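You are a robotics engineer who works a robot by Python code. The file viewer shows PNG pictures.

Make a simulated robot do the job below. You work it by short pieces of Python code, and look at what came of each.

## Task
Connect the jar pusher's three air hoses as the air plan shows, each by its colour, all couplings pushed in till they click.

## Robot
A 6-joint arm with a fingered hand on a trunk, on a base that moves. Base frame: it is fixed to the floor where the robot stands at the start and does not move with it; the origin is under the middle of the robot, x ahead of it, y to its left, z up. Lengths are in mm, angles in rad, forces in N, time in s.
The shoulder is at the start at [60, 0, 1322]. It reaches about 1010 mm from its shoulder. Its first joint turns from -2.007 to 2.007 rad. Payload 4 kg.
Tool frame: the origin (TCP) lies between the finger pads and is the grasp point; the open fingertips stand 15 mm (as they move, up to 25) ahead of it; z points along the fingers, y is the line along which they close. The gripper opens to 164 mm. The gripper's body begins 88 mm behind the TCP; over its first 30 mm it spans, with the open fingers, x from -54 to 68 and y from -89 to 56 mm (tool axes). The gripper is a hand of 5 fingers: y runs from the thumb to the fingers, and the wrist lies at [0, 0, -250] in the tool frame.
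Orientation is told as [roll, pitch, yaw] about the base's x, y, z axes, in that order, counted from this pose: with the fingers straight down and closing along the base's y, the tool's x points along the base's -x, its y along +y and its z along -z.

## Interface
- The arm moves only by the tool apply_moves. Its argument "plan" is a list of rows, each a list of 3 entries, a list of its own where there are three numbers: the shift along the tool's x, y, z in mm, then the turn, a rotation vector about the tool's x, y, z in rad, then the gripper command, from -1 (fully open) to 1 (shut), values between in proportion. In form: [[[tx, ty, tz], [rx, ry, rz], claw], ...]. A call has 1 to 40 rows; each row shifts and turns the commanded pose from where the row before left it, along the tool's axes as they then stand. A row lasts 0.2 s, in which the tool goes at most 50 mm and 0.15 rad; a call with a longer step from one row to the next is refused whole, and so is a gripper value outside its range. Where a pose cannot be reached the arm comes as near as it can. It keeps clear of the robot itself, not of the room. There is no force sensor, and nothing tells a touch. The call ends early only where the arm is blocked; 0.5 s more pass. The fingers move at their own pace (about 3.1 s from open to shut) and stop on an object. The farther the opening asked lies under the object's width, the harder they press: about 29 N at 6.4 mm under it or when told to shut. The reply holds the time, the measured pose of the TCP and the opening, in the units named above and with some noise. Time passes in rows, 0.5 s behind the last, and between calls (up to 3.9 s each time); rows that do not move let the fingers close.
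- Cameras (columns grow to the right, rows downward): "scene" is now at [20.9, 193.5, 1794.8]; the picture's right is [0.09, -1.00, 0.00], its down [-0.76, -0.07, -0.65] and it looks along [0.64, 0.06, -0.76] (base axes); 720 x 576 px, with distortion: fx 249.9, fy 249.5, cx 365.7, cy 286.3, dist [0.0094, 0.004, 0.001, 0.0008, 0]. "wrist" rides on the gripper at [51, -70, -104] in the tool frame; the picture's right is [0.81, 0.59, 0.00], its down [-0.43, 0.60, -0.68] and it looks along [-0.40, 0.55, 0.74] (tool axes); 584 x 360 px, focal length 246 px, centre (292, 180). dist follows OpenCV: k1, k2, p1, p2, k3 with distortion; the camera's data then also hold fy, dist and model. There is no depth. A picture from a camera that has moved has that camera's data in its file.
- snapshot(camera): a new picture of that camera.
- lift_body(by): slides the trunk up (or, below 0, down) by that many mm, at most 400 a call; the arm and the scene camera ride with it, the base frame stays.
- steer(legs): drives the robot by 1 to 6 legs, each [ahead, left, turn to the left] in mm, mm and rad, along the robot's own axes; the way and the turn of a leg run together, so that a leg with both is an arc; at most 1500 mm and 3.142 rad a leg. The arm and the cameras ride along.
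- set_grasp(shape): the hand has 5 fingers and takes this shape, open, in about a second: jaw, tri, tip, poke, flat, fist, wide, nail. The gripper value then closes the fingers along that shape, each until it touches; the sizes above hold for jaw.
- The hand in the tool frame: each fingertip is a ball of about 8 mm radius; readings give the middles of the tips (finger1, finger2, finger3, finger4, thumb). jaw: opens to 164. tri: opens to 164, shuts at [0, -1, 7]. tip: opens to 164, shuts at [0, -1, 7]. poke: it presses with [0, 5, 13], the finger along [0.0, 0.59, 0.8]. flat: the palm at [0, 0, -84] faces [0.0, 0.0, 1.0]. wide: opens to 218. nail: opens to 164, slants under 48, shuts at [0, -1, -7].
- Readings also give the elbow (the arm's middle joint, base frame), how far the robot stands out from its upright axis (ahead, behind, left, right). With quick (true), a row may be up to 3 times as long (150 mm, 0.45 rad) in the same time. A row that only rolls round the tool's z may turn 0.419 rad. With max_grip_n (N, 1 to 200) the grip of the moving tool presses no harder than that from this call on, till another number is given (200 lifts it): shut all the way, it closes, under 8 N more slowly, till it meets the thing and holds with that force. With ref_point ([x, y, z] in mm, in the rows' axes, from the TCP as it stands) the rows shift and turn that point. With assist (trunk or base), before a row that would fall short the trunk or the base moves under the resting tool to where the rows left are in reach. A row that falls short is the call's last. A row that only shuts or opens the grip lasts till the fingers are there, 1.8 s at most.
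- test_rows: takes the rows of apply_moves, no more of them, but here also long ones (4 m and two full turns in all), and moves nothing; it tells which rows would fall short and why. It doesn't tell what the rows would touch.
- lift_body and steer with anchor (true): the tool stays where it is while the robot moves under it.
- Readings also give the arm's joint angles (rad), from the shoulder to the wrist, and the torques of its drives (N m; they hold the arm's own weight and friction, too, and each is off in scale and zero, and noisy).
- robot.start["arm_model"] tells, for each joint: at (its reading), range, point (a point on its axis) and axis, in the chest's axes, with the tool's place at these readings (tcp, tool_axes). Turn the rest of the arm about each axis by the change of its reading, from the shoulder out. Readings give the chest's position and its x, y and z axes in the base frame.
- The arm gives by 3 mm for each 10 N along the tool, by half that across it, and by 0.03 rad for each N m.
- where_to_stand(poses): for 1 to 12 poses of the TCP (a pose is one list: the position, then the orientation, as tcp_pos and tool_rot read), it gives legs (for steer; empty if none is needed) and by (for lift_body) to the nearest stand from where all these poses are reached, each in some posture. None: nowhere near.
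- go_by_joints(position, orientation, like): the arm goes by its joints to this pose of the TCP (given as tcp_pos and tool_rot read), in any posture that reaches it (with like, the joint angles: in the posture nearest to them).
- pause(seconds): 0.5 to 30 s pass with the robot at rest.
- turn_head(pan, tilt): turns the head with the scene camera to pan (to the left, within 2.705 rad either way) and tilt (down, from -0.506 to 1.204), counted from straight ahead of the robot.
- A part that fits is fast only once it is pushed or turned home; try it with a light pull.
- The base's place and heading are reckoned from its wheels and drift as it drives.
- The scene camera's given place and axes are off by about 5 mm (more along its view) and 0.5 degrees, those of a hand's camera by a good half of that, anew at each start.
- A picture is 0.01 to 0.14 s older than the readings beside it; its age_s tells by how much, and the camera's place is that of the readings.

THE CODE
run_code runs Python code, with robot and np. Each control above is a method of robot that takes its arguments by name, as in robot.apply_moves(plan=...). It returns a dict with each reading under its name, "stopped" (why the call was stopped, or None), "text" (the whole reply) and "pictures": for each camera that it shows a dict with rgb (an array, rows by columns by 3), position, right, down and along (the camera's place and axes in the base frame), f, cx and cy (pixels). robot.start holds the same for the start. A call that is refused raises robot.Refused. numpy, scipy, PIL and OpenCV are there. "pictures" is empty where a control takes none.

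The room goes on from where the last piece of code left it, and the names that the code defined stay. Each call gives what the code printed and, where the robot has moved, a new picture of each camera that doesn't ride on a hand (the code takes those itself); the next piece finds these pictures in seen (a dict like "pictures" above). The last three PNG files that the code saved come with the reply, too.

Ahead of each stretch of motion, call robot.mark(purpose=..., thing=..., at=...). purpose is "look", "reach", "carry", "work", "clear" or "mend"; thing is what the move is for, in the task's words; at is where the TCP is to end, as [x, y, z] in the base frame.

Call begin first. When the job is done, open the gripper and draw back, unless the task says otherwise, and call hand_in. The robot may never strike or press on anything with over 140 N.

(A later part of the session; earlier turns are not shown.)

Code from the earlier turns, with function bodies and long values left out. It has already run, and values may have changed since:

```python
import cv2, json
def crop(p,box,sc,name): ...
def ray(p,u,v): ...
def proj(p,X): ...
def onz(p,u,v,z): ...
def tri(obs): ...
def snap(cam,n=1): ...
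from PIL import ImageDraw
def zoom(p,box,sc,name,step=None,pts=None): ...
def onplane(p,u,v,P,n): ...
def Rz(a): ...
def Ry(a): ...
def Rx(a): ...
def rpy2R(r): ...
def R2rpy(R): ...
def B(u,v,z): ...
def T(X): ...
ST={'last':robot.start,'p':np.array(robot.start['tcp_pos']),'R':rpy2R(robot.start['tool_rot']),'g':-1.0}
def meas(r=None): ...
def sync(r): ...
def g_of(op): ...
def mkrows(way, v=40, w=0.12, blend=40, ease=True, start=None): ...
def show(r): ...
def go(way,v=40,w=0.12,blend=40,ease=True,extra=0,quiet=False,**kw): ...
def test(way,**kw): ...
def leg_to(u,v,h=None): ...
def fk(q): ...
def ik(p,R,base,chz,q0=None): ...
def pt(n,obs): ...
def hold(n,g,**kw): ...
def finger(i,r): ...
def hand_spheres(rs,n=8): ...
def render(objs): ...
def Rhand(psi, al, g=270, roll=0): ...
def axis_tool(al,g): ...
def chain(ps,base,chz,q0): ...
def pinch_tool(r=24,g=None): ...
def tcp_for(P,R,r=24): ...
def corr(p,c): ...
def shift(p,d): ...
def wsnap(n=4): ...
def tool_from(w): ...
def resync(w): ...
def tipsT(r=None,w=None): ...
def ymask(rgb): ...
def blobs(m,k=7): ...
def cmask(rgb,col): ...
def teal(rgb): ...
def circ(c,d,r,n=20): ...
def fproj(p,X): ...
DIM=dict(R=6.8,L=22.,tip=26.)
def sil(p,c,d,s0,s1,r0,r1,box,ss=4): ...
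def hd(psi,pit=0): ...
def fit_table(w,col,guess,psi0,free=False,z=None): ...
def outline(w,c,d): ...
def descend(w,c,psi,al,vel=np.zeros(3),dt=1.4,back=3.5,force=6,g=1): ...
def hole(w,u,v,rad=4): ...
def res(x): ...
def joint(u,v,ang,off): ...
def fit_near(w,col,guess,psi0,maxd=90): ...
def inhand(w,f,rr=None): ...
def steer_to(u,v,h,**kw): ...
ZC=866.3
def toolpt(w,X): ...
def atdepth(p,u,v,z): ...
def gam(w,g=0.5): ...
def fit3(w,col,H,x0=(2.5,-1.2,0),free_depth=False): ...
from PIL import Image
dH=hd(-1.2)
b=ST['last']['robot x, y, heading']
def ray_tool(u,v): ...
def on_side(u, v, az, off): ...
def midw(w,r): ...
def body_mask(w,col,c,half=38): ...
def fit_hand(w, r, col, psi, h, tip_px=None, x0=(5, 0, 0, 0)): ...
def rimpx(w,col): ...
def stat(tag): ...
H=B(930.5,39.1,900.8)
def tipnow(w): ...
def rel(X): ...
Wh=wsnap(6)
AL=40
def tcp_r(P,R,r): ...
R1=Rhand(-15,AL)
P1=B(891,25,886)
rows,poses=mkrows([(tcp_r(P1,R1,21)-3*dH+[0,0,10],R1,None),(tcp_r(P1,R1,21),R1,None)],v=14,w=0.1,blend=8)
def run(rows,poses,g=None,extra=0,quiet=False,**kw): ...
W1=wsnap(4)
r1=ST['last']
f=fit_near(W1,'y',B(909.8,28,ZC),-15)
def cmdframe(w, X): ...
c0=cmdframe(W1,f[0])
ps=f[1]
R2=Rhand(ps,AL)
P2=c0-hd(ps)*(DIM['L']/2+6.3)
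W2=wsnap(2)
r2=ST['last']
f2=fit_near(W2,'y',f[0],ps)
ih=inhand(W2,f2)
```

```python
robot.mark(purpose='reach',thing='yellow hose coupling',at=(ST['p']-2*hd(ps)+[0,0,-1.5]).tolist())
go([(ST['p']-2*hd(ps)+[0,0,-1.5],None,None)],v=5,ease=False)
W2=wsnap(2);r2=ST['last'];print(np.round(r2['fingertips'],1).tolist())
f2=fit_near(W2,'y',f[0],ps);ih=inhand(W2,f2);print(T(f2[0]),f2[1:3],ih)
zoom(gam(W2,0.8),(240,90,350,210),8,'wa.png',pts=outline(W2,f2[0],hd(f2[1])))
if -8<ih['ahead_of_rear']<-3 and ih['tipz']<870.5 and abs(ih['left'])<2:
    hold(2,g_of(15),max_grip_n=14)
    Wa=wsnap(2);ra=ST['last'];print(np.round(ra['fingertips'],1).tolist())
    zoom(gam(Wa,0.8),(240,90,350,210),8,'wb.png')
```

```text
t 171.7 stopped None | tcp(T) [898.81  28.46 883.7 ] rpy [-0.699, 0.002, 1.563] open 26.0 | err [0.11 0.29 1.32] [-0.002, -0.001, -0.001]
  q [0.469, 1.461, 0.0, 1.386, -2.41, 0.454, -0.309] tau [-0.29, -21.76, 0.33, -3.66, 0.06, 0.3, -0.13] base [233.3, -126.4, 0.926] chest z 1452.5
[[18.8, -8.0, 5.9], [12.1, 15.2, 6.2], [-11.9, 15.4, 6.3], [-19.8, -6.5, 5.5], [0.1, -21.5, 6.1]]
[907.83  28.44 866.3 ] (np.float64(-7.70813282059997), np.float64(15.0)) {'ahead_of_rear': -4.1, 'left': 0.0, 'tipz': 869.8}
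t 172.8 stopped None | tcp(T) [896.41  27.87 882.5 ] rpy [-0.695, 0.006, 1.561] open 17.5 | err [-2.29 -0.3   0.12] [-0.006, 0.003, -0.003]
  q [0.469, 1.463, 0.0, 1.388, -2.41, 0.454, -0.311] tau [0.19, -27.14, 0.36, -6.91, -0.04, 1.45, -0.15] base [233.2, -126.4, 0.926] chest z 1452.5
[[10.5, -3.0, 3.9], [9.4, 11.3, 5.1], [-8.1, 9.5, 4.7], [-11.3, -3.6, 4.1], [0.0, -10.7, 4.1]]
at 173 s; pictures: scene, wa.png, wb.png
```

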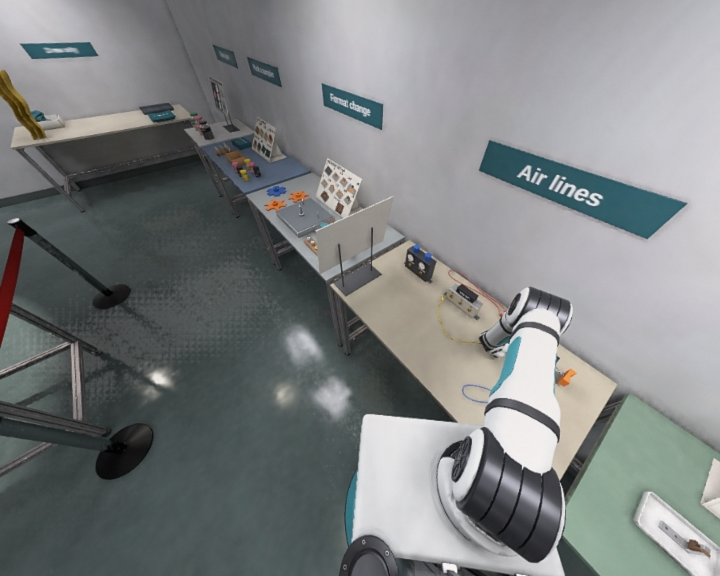

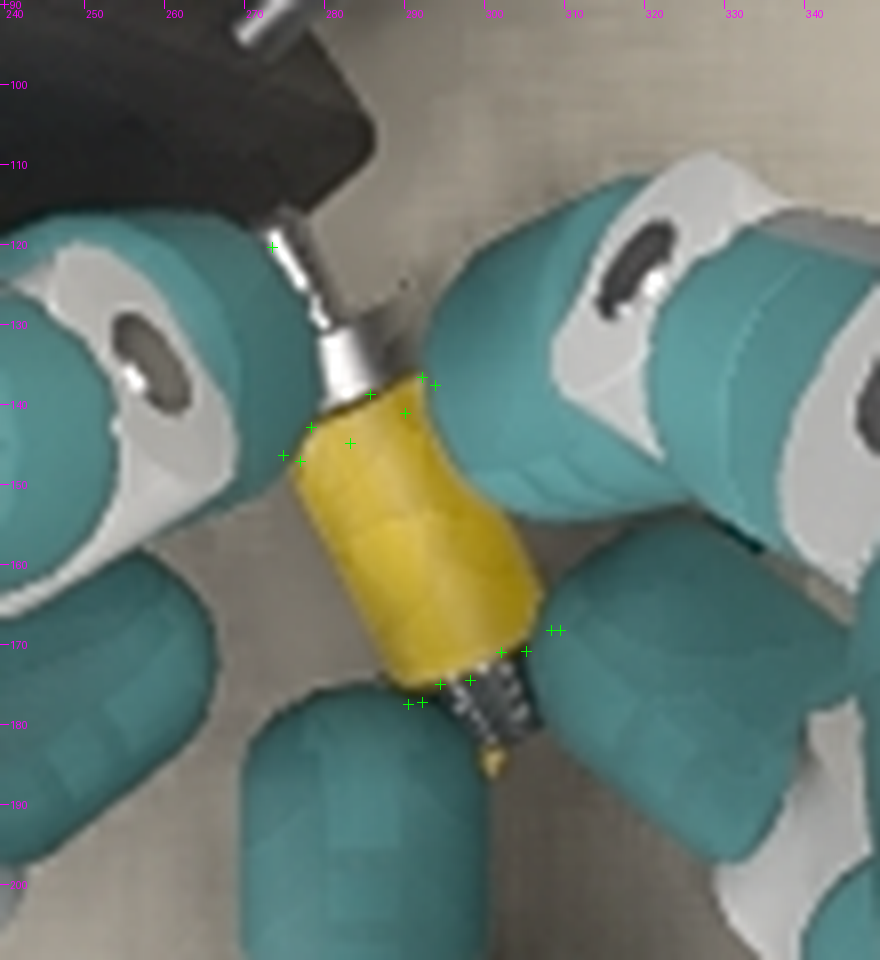

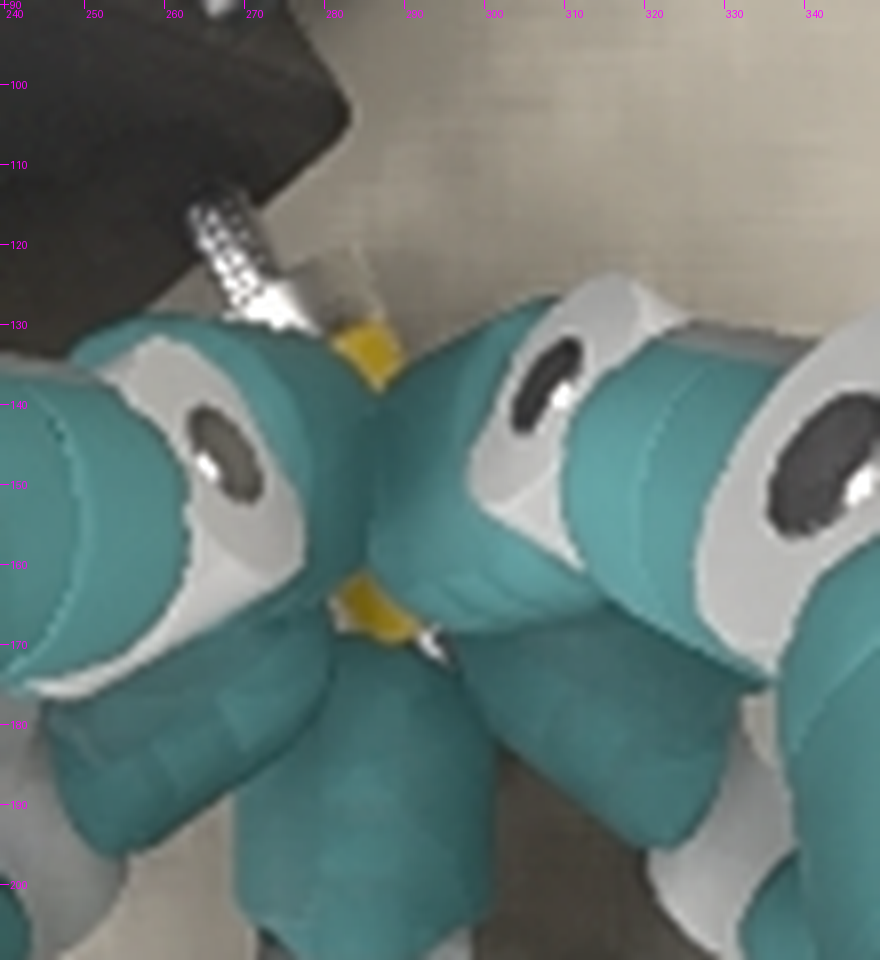

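```python
Rin=Rhand(-1.2,AL);PT=np.array([0,11.5,5.5])
Ppre=H-dH*(43+8)+np.array([0,0,3.]);ppre=Ppre-Rin@PT
print(chain([(ST['p'],ST['R']),(ppre,Rin),(ppre+dH*30,Rin)],b,1452,ST['last']['joint angles']))
robot.mark(purpose='carry',thing='yellow hose coupling to pusher port PUSH',at=ppre.tolist())
rows,poses=mkrows([(ST['p']-8*hd(-8)+[0,0,9],None,None),(ppre-dH*2,Rin,None),(ppre,Rin,None)],v=12,w=0.1,blend=8)
run(rows,poses,g=g_of(10),max_grip_n=14,extra=1)
Wb=wsnap(6);rb=ST['last'];print(np.round(rb['fingertips'],1).tolist(),T(midw(Wb,rb)))
zoom(gam(Wb,0.8),(235,80,345,200),8,'wb.png',pts=fproj(Wb,H))
```

```text
[([0.47, 1.36, 0.0, 1.52, -2.63, 0.46, -0.2], 'minlim', 0.23, 'jump', 0.02, 'err', 0, 'elbow', [591.0, -2.0, 1488.0], 'wrist', [724.0, 43.0, 1107.0]), ([0.49, 1.39, 0.0, 1.42, -2.58, 0.4, -0.28], 'minlim', 0.24, 'jump', 0.01, 'err', 0, 'elbow', [594.0, -8.0, 1477.0], 'wrist', [754.0, 43.0, 1107.0])]
t 174.7 stopped None | tcp(T) [883.83  40.15 914.4 ] rpy [-0.697, 0.005, 1.682] open 13.2 | err [-0.95  0.09 -1.01] [-0.005, 0.001, -0.001]
  q [0.471, 1.356, 0.0, 1.532, -2.625, 0.469, -0.201] tau [0.12, -24.65, 0.37, -5.34, -0.04, 0.92, -0.06] base [233.3, -126.4, 0.926] chest z 1452.5
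[[8.4, -2.3, 2.6], [9.3, 9.5, 5.3], [-8.1, 8.9, 5.0], [-8.7, -2.4, 3.6], [-0.3, -11.9, 4.8]] [882.91  41.96 904.73]
at 175 s; pictures: scene, wb.png
```

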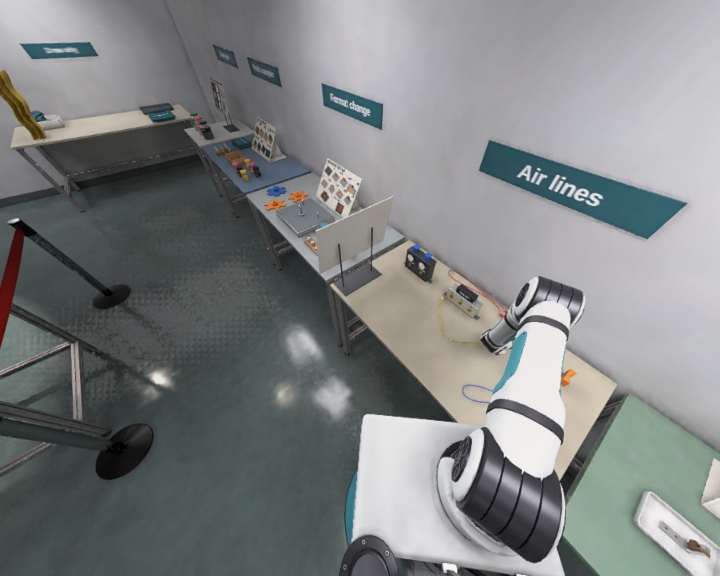

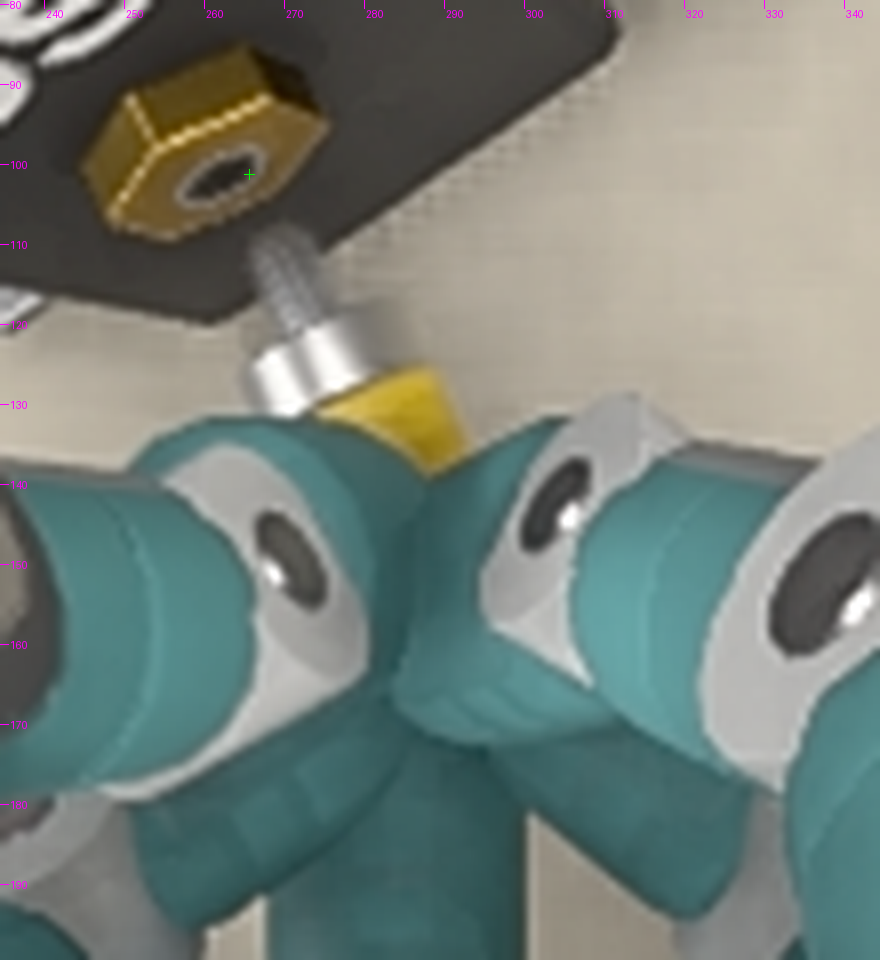

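```python
Lft=hd(88.8);Up=np.array([0,0,1.])
robot.mark(purpose='work',thing='yellow hose coupling into pusher port PUSH',at=(ST['p']+dH*20+Lft*2).tolist())
p=ST['p']+Lft*2.0+Up*0.5
go([(p+dH*1,None,None),(p+dH*8.5,None,None)],v=3.5,blend=1,ease=False)
Wc=wsnap(6);rc=ST['last'];print(np.round(rc['fingertips'],1).tolist(),T(midw(Wc,rc)))
zoom(gam(Wc,0.7),(240,85,310,155),13,'wb.png')
```

```text
t 176.2 stopped None | tcp(T) [892.82  42.48 915.8 ] rpy [-0.697, 0.005, 1.682] open 10.3 | err [-0.51  0.6  -0.11] [-0.005, 0.001, -0.001]
  q [0.475, 1.361, 0.0, 1.506, -2.606, 0.449, -0.223] tau [0.14, -25.38, 0.24, -6.33, -0.14, 1.02, -0.05] base [233.3, -126.4, 0.926] chest z 1452.5
[[11.5, -3.5, 6.0], [9.1, 12.4, 7.3], [-7.8, 11.1, 7.5], [-12.0, -3.8, 6.4], [0.5, -14.3, 6.7]] [889.64  42.1  902.74]
at 176 s; pictures: scene, wb.png
```

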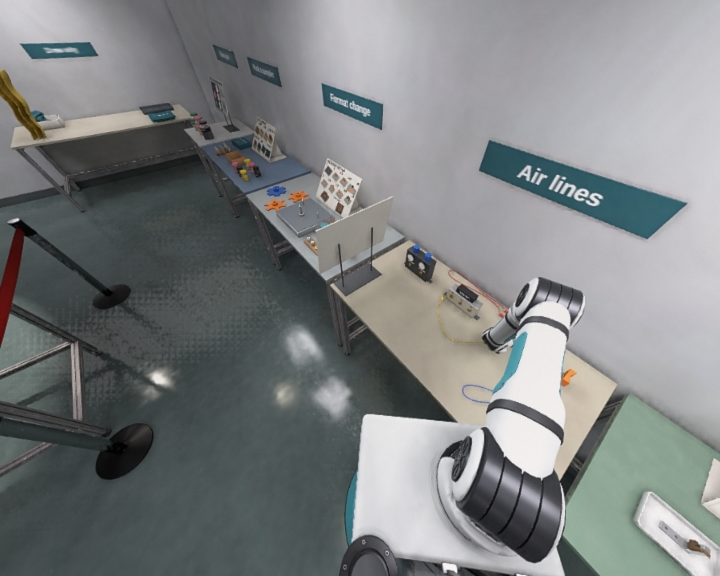

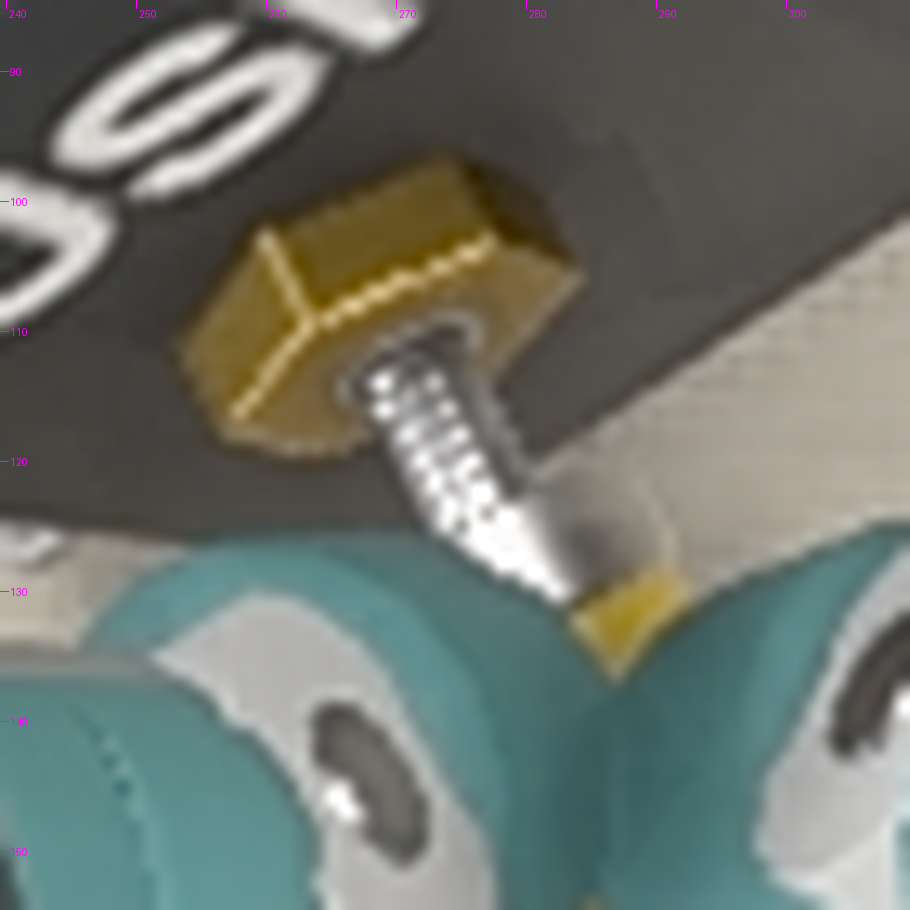

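```python
go([(ST['p']+dH*7,None,None)],v=3.6,ease=False)
Wd=wsnap(6);rd=ST['last'];print(np.round(rd['fingertips'],1).tolist(),T(midw(Wd,rd)))
zoom(gam(Wd,0.7),(245,90,315,160),13,'wb.png')
```

```text
t 177.1 stopped None | tcp(T) [895.53  42.42 914.4 ] rpy [-0.69, 0.006, 1.679] open 10.4 | err [-4.79  0.69 -1.51] [-0.007, 0.007, -0.004]
  q [0.476, 1.37, 0.0, 1.484, -2.592, 0.431, -0.243] tau [0.78, -28.86, 0.39, -9.66, -0.09, 2.19, -0.14] base [233.2, -126.4, 0.926] chest z 1451.8
[[11.5, -3.5, 6.0], [7.7, 13.3, 8.2], [-8.8, 13.0, 7.6], [-13.4, -3.7, 7.1], [-0.7, -13.4, 6.4]] [893.19  43.44 900.71]
at 177 s; pictures: scene, wb.png
```

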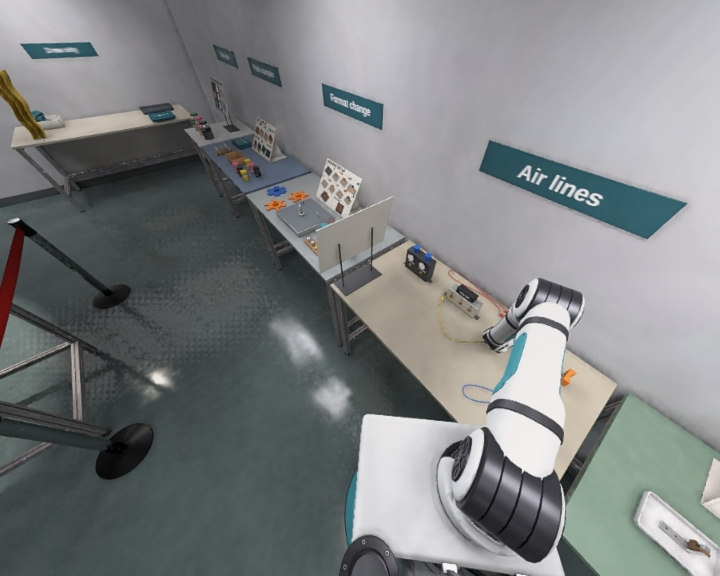

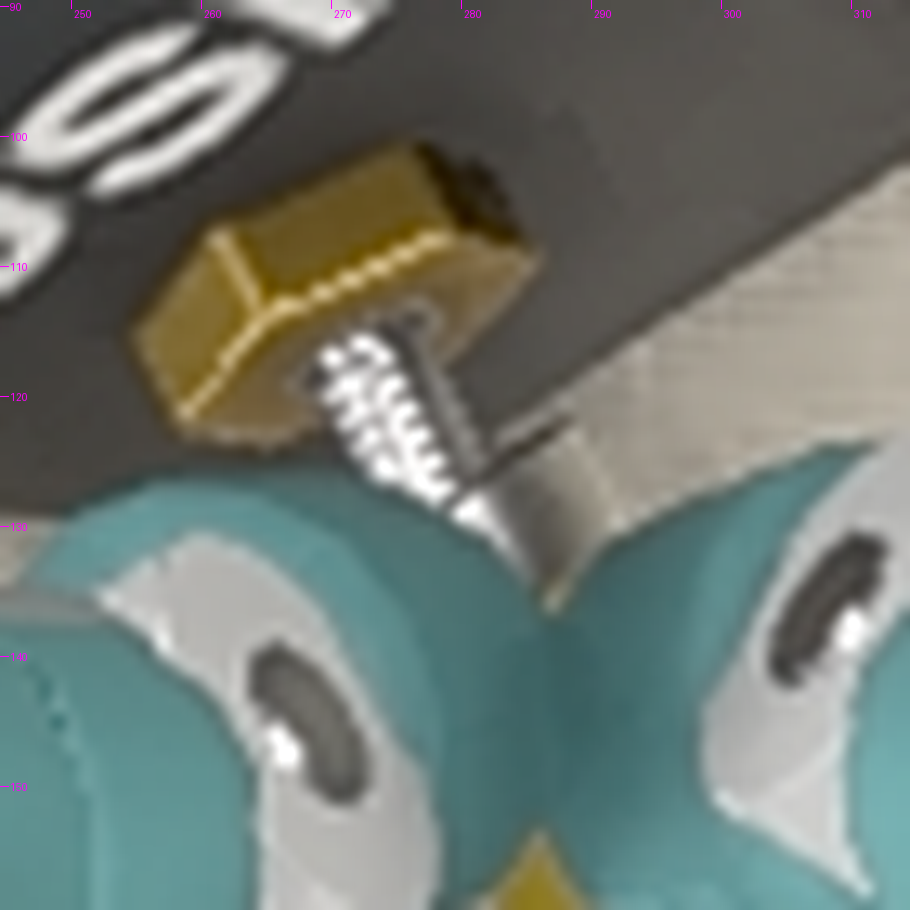

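```python
a=np.hstack([gam(x_,.7)[90:250,245:345] for x_ in (Wb,Wc,Wd)])
Image.fromarray(a).resize((300*5,160*5),Image.LANCZOS).save('wb.png')
sc_=snap('scene',8);uv=proj(sc_,H)
zoom(sc_,(uv[0]-45,uv[1]-35,uv[0]+35,uv[1]+35),12,'wa.png',pts=uv)
```

```text
at 177 s; pictures: wb.png, wa.png
```

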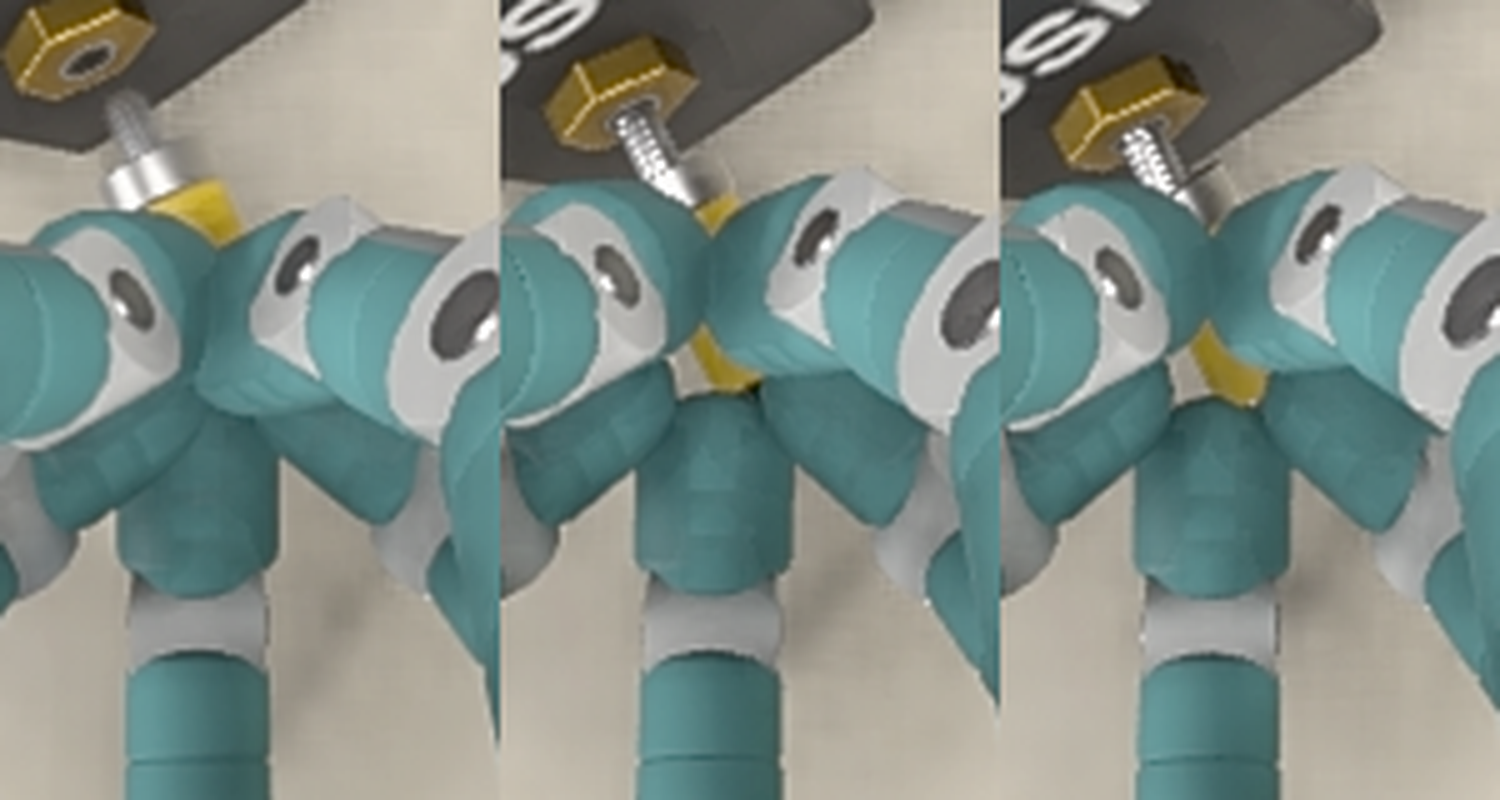

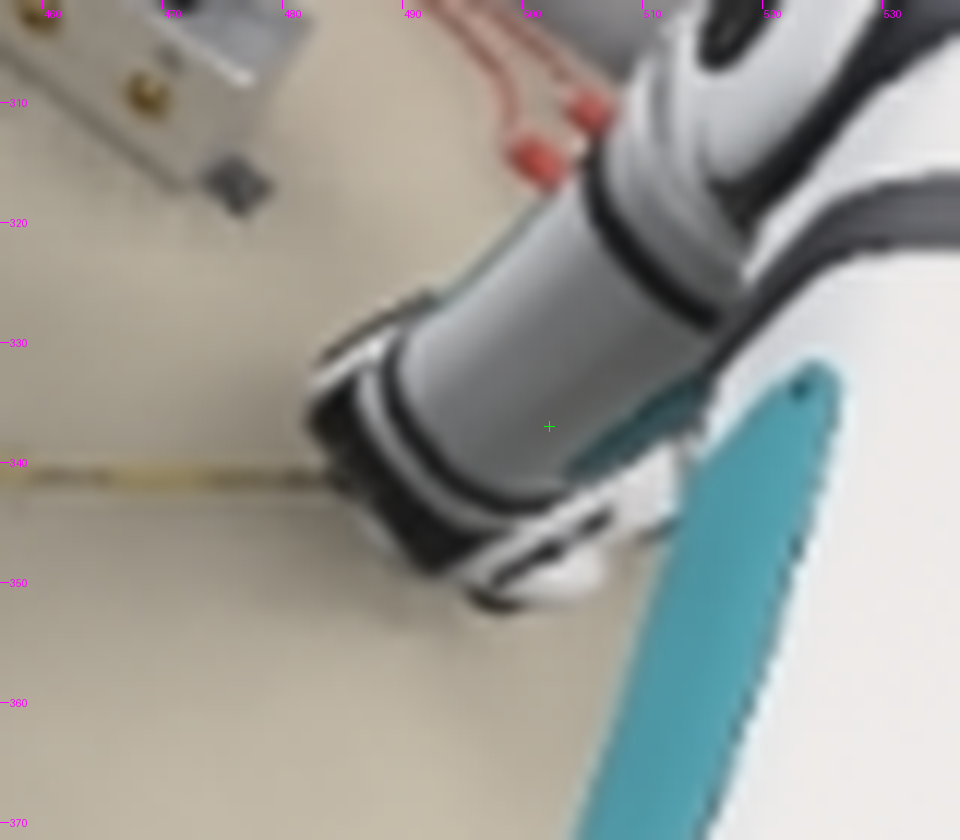

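```python
def wire(w,tipP,d):
    # polylines of the coupling
    out=[]
    for s,R_ in [(2.5,2.5),(10.2,2.5),(10.2,7.2),(15.15,7.2),(15.15,6.6),(36.45,6.6),(36.45,3.9),(44,2.8)]:
        c=circ(tipP-d*s,d,R_,24);out.append(fproj(w,np.vstack([c,c[:1]])))
    return out
def overlay(w,box,sc,lines,g=0.7):
    x0,y0,x1,y1=box;im=Image.fromarray(gam(w,g)).crop(box).resize(((x1-x0)*sc,(y1-y0)*sc),Image.LANCZOS);d=ImageDraw.Draw(im)
    for L in lines: d.line([((u-x0+.5)*sc,(v-y0+.5)*sc) for u,v in L],fill=(255,0,255),width=1)
    return np.array(im)
def hole3(w,px,z=901.): return onz(w,px[0],px[1],z)
Hd=hole3(Wd,(272.6,116.0));print(T(Hd),T(tool_from(Wd)[0]),T(midw(Wd,rd)))
ims=[overlay(Wd,(260,105,310,185),9,wire(Wd,Hd+dH*dp,hd(yw,pt_))) for dp,yw,pt_ in [(1,-1.2,10),(1,-1.2,20),(1,-5,28)]]
Image.fromarray(np.hstack(ims)).save('wb.png')
Hc=hole3(Wc,(271,112.2));print(T(Hc))
ims=[overlay(Wc,(260,105,310,185),9,wire(Wc,Hc+dH*dp,hd(yw,pt_))) for dp,yw,pt_ in [(0.5,-1.2,0),(0.5,-1.2,10),(0.5,-1.2,20)]]
Image.fromarray(np.hstack(ims)).save('wa.png')
```

```text
[932.16  39.9  901.  ] [898.27  42.84 915.18] [893.19  43.44 900.71]
[930.7   39.94 901.  ]
at 177 s; pictures: wb.png, wa.png
```

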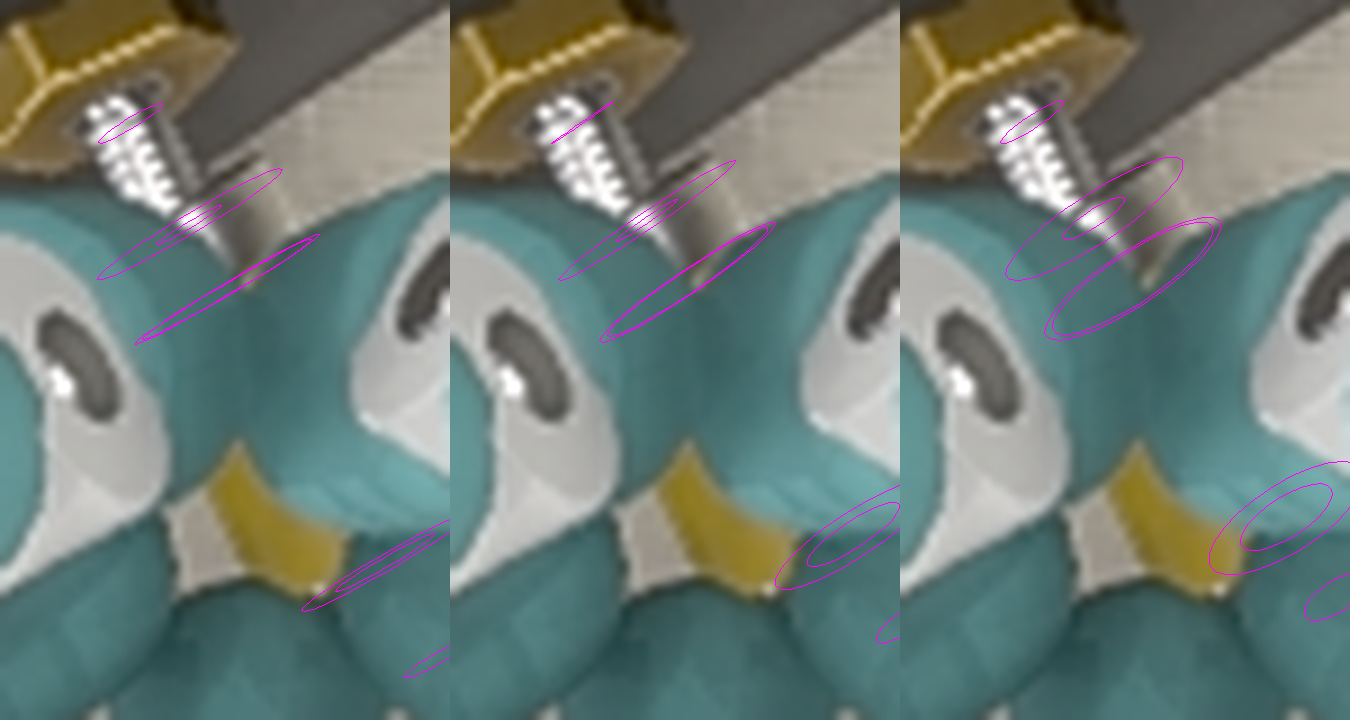

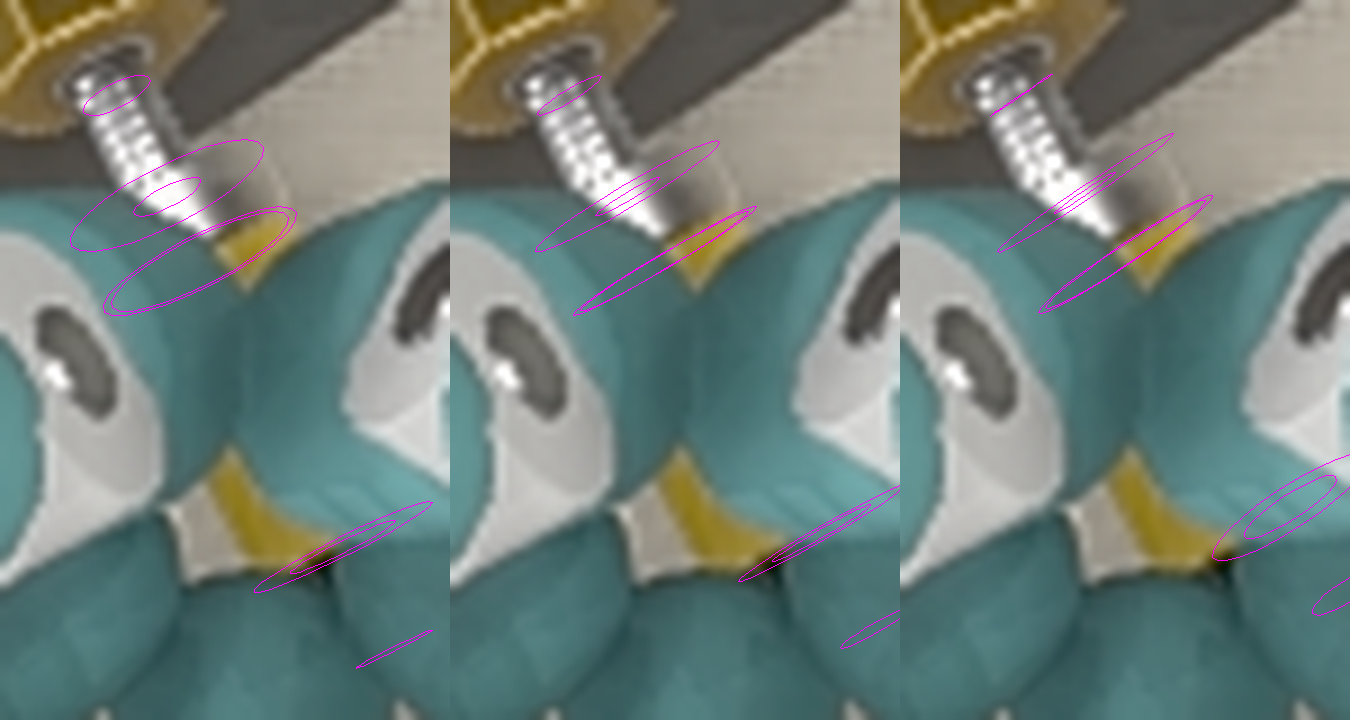

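```python
go([(ST['p']+Up*7+dH*2,None,None)],v=3.7,ease=False)
We=wsnap(6);re_=ST['last'];print(np.round(re_['fingertips'],1).tolist(),T(midw(We,re_)))
zoom(gam(We,0.7),(245,95,325,185),11,'wb.png')
```

```text
t 178.0 stopped None | tcp(T) [895.27  41.95 920.3 ] rpy [-0.685, 0.006, 1.68] open 10.7 | err [-7.05  0.26 -2.61] [-0.007, 0.012, -0.003]
  q [0.478, 1.353, 0.0, 1.496, -2.581, 0.421, -0.255] tau [1.25, -31.69, 0.37, -11.77, -0.24, 3.02, -0.15] base [233.2, -126.4, 0.926] chest z 1451.8
[[11.5, -3.5, 6.0], [9.6, 12.9, 8.0], [-7.8, 11.6, 6.6], [-13.4, -3.7, 7.1], [-0.7, -13.4, 6.4]] [892.31  41.56 907.14]
at 178 s; pictures: scene, wb.png
```

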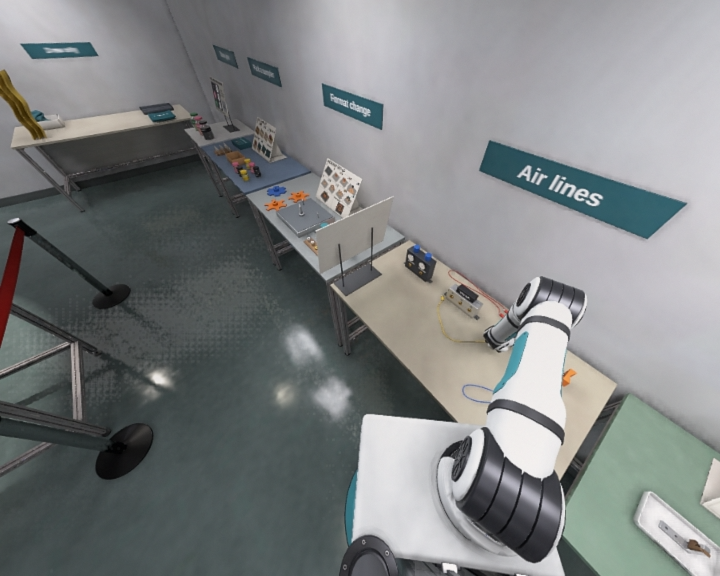

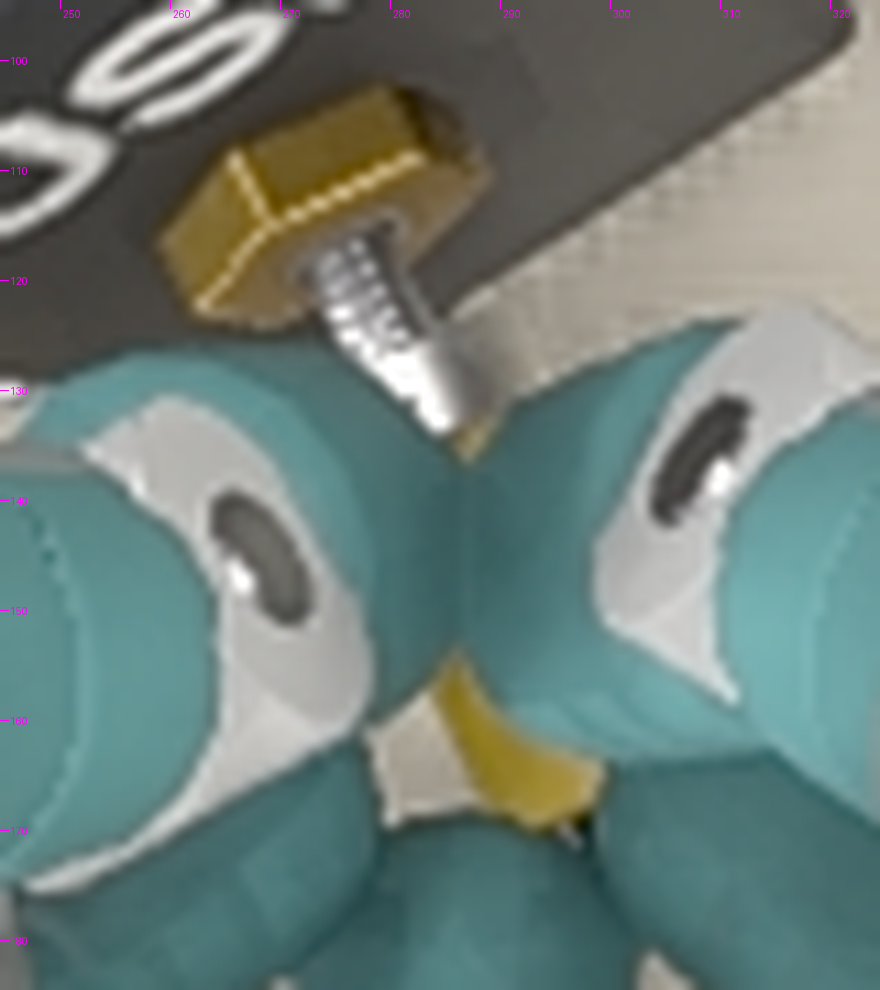

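```python
def gray(w): return cv2.cvtColor(w['rgb'],cv2.COLOR_RGB2GRAY).astype(np.float32)
def track(w0,box,w,rad=16):
    x0,y0,x1,y1=box;t=w0['rgb'][y0:y1,x0:x1].astype(np.float32);s=w['rgb'][y0-rad:y1+rad,x0-rad:x1+rad].astype(np.float32)
    m=cv2.matchTemplate(s,t,cv2.TM_CCOEFF_NORMED);iy,ix=np.unravel_index(m.argmax(),m.shape)
    def sub(a,b,c): 
        d=a-2*b+c;return 0 if d==0 else .5*(a-c)/d
    dx=sub(*m[iy,ix-1:ix+2]) if 0<ix<m.shape[1]-1 else 0;dy=sub(*m[iy-1:iy+2,ix]) if 0<iy<m.shape[0]-1 else 0
    return np.array([ix-rad+dx,iy-rad+dy]),float(m.max())
def force(r): return (r['joint torques'][5]-0.92)/0.19
LOG=[]
for k in range(5):
    go([(ST['p']+dH*4+Up*1.2,None,None)],v=4.3,ease=False,quiet=True)
    w=wsnap(2);r=ST['last'];LOG.append((w,r));d_,q=track(We,(260,100,290,113),w)
    print(r['time_s'],'F %.1f'%force(r),'fitting shift',d_.round(1),round(q,2),'err',T(meas(r)[0]-ST['p']),r['joint torques'],np.round(r['fingertips'][1:3],1).tolist())
    if d_[1]>7 or q<0.6 or force(r)>30 or (k and force(r)<force(LOG[-2][1])-1): break
a=np.hstack([gam(x_[0],.7)[95:185,255:315] for x_ in LOG])
Image.fromarray(a).resize((a.shape[1]*min(9,1500//a.shape[1]),a.shape[0]*min(9,1500//a.shape[1])),Image.LANCZOS).save('wb.png')
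```

```text
178.7 F 15.8 fitting shift [1.  1.9] 0.94 err [-10.58   0.08  -2.51] [2.32, -33.93, 0.46, -13.9, -0.47, 3.93, -0.11] [[10.1, 12.9, 8.8], [-8.2, 10.6, 6.8]]
179.4 F 21.8 fitting shift [3.6 1.9] 0.89 err [-13.75   0.35  -3.31] [3.02, -37.12, 0.24, -17.3, -0.55, 5.07, -0.2] [[9.0, 12.8, 7.3], [-8.3, 12.5, 6.5]]
180.1 F 27.5 fitting shift [4.2 4.1] 0.89 err [-14.68   0.73  -4.21] [4.88, -39.35, 0.51, -20.5, -0.75, 6.15, -0.08] [[8.7, 14.0, 7.6], [-8.3, 12.3, 8.0]]
180.8 F 32.6 fitting shift [4.9 6. ] 0.79 err [-18.51   0.59  -4.81] [5.63, -41.75, 0.61, -22.45, -0.83, 7.11, -0.09] [[8.7, 14.0, 7.6], [-8.5, 12.5, 7.1]]
at 181 s; pictures: scene, wb.png
```

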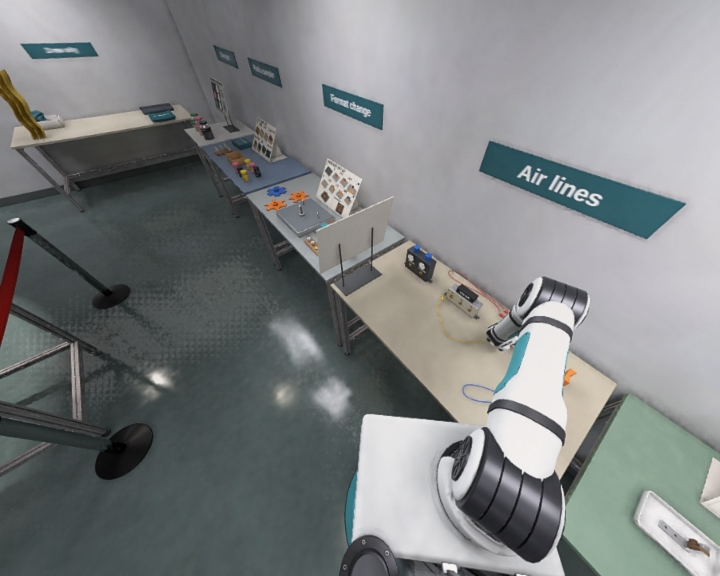

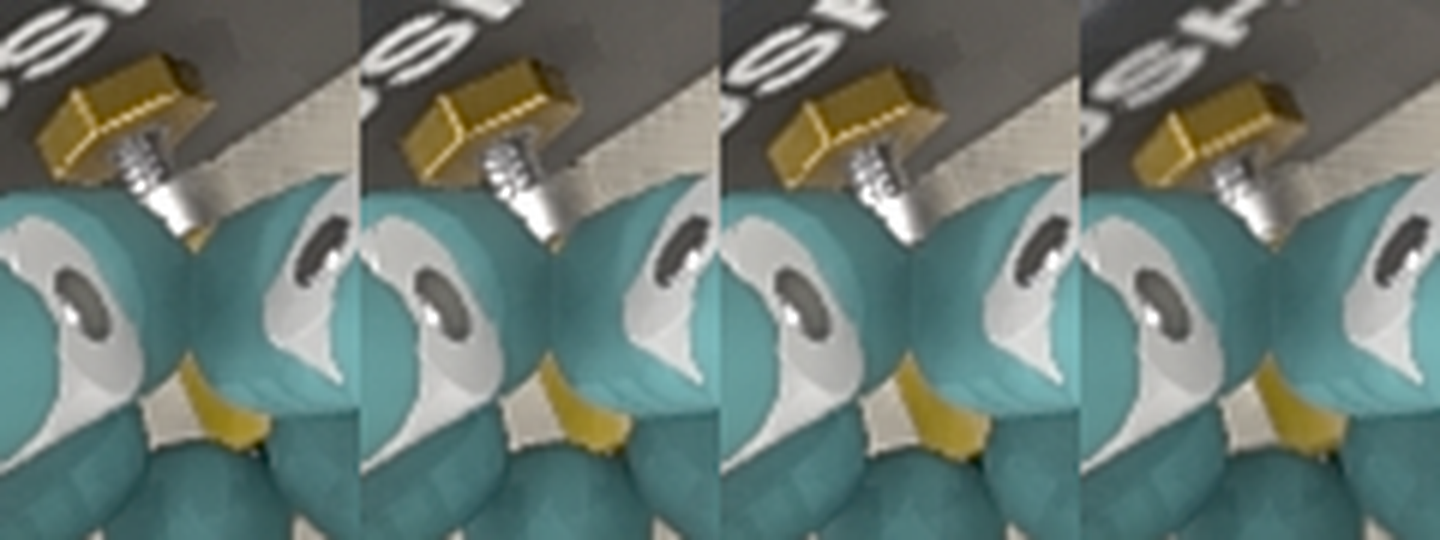

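```python
Wf=wsnap(8);rf=ST['last']
d_,q=track(We,(260,100,290,113),Wf);hp=np.array([276,117.3])+d_;print(hp)
Hf=hole3(Wf,hp);print(T(Hf),T(midw(Wf,rf)))
ims=[overlay(Wf,(262,105,307,185),10,[]) ]+[overlay(Wf,(262,105,307,185),10,wire(Wf,Hf+dH*dp,hd(yw,pt_))) for dp,yw,pt_ in [(5,-1.2,0),(7,-1.2,0)]]
Image.fromarray(np.hstack(ims)).save('wb.png')
He=hole3(We,(276,117.3))
ims=[overlay(We,(262,105,307,185),10,[]) ]+[overlay(We,(262,105,307,185),10,wire(We,He+dH*dp,hd(yw,pt_))) for dp,yw,pt_ in [(2,-1.2,0),(3,-1.2,3)]]
Image.fromarray(np.hstack(ims)).save('wa.png')
```

```text
[281.3  128.38]
[928.83  39.05 901.  ] [896.6   40.2  910.15]
at 181 s; pictures: wb.png, wa.png
```

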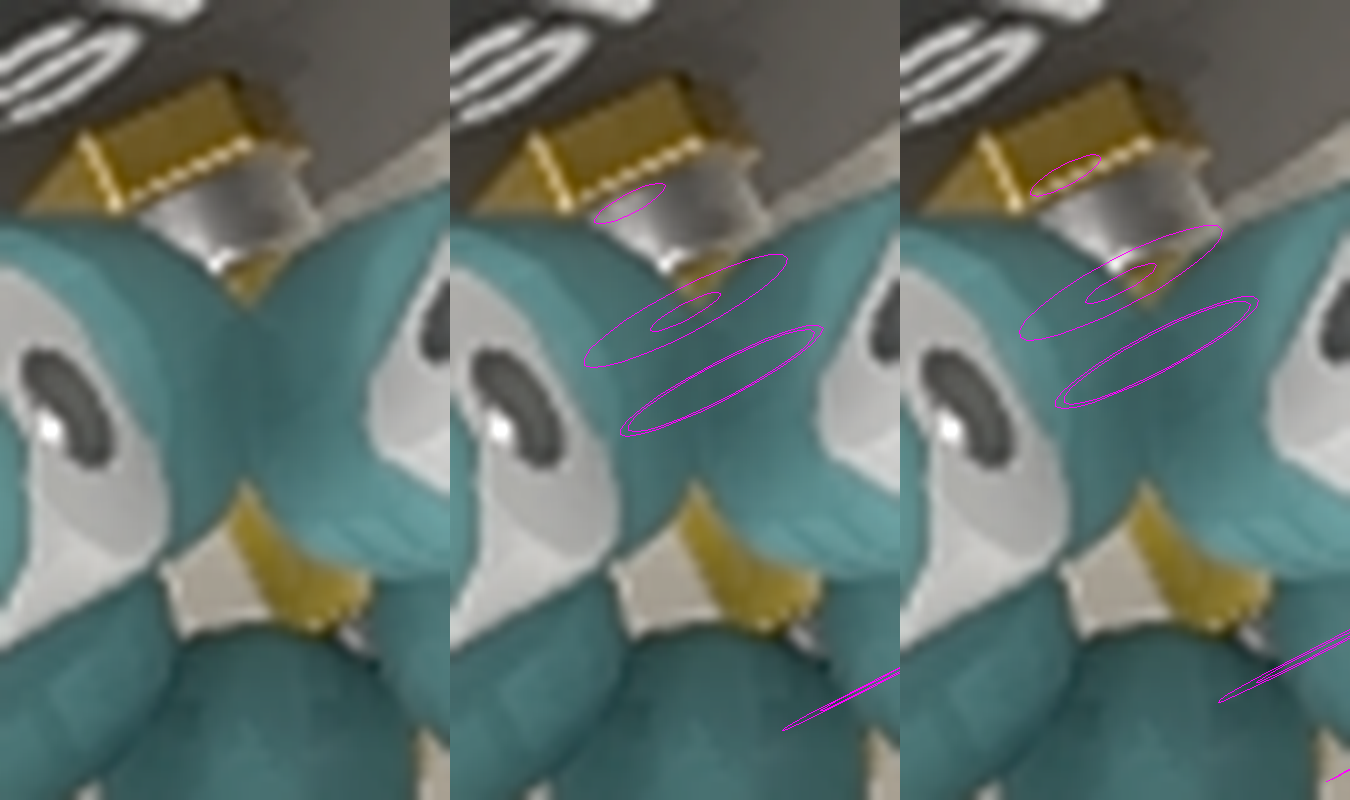

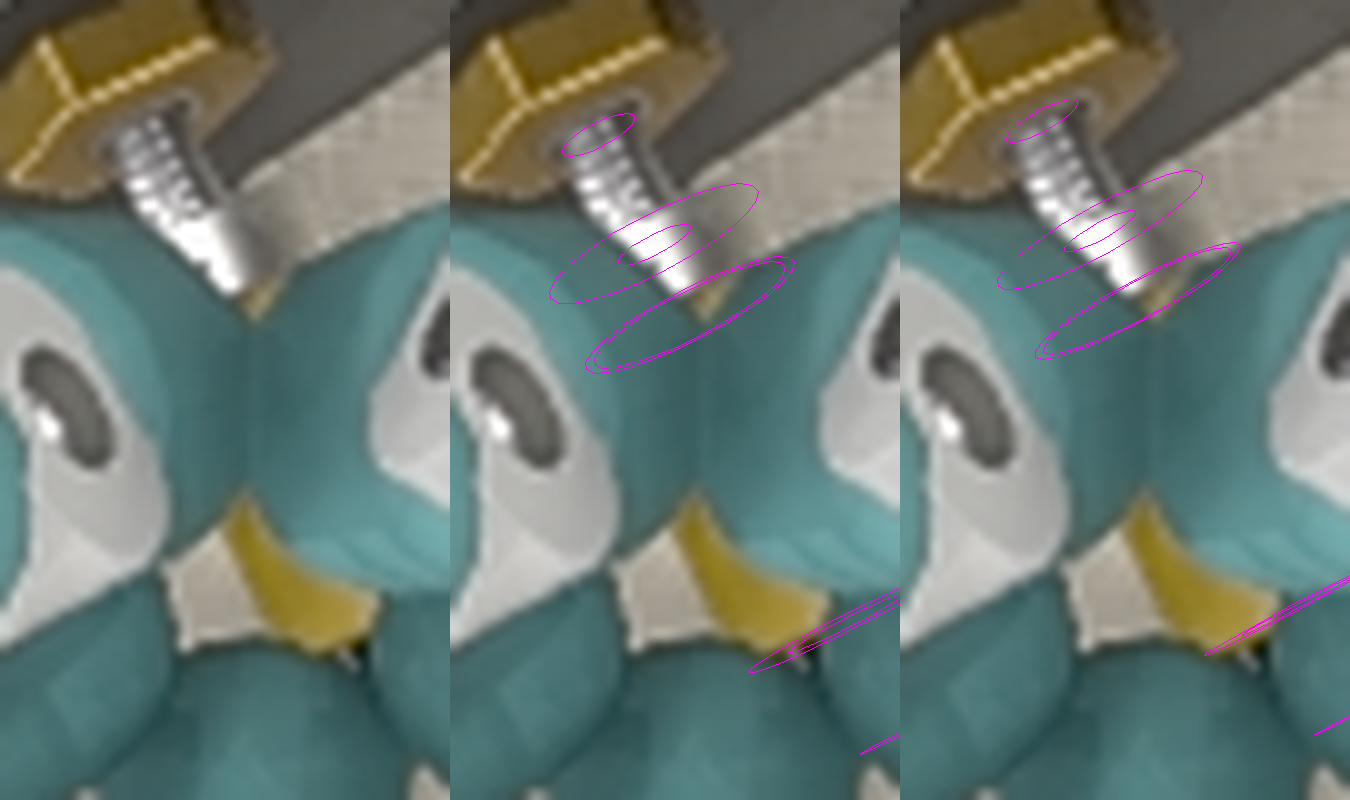

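```python
robot.mark(purpose='work',thing='yellow hose coupling, light pull',at=(ST['p']-dH*22-Up*8).tolist())
p=ST['p'].copy()
go([(p-dH*14-Up*8,None,None),(p-dH*22-Up*8,None,None)],v=8,blend=2,ease=False)
Wg=wsnap(4);rg=ST['last'];print(force(rg),np.round(rg['fingertips'],1).tolist(),T(midw(Wg,rg)))
zoom(gam(Wg,0.7),(245,95,325,185),11,'wb.png')
sc_=snap('scene',6);uv=proj(sc_,B(900,300,870));zoom(sc_,(uv[0]-60,uv[1]-50,uv[0]+70,uv[1]+60),8,'wa.png')
```

```text
t 182.5 stopped None | tcp(T) [895.21  40.75 918.9 ] rpy [-0.694, 0.005, 1.679] open 9.3 | err [-1.11 -1.07 -0.81] [-0.005, 0.004, -0.004]
  q [0.476, 1.356, 0.0, 1.499, -2.595, 0.436, -0.236] tau [-1.95, -26.42, 0.15, -6.8, -0.57, 1.01, -0.07] base [233.6, -126.3, 0.926] chest z 1452.7
0.4736842105263156 [[13.2, -7.9, 7.2], [10.3, 3.6, 5.3], [-7.3, 4.6, 3.7], [-14.3, -6.6, 7.8], [0.5, -14.0, 7.5]] [896.94  41.03 912.16]
at 182 s; pictures: scene, wb.png, wa.png
```

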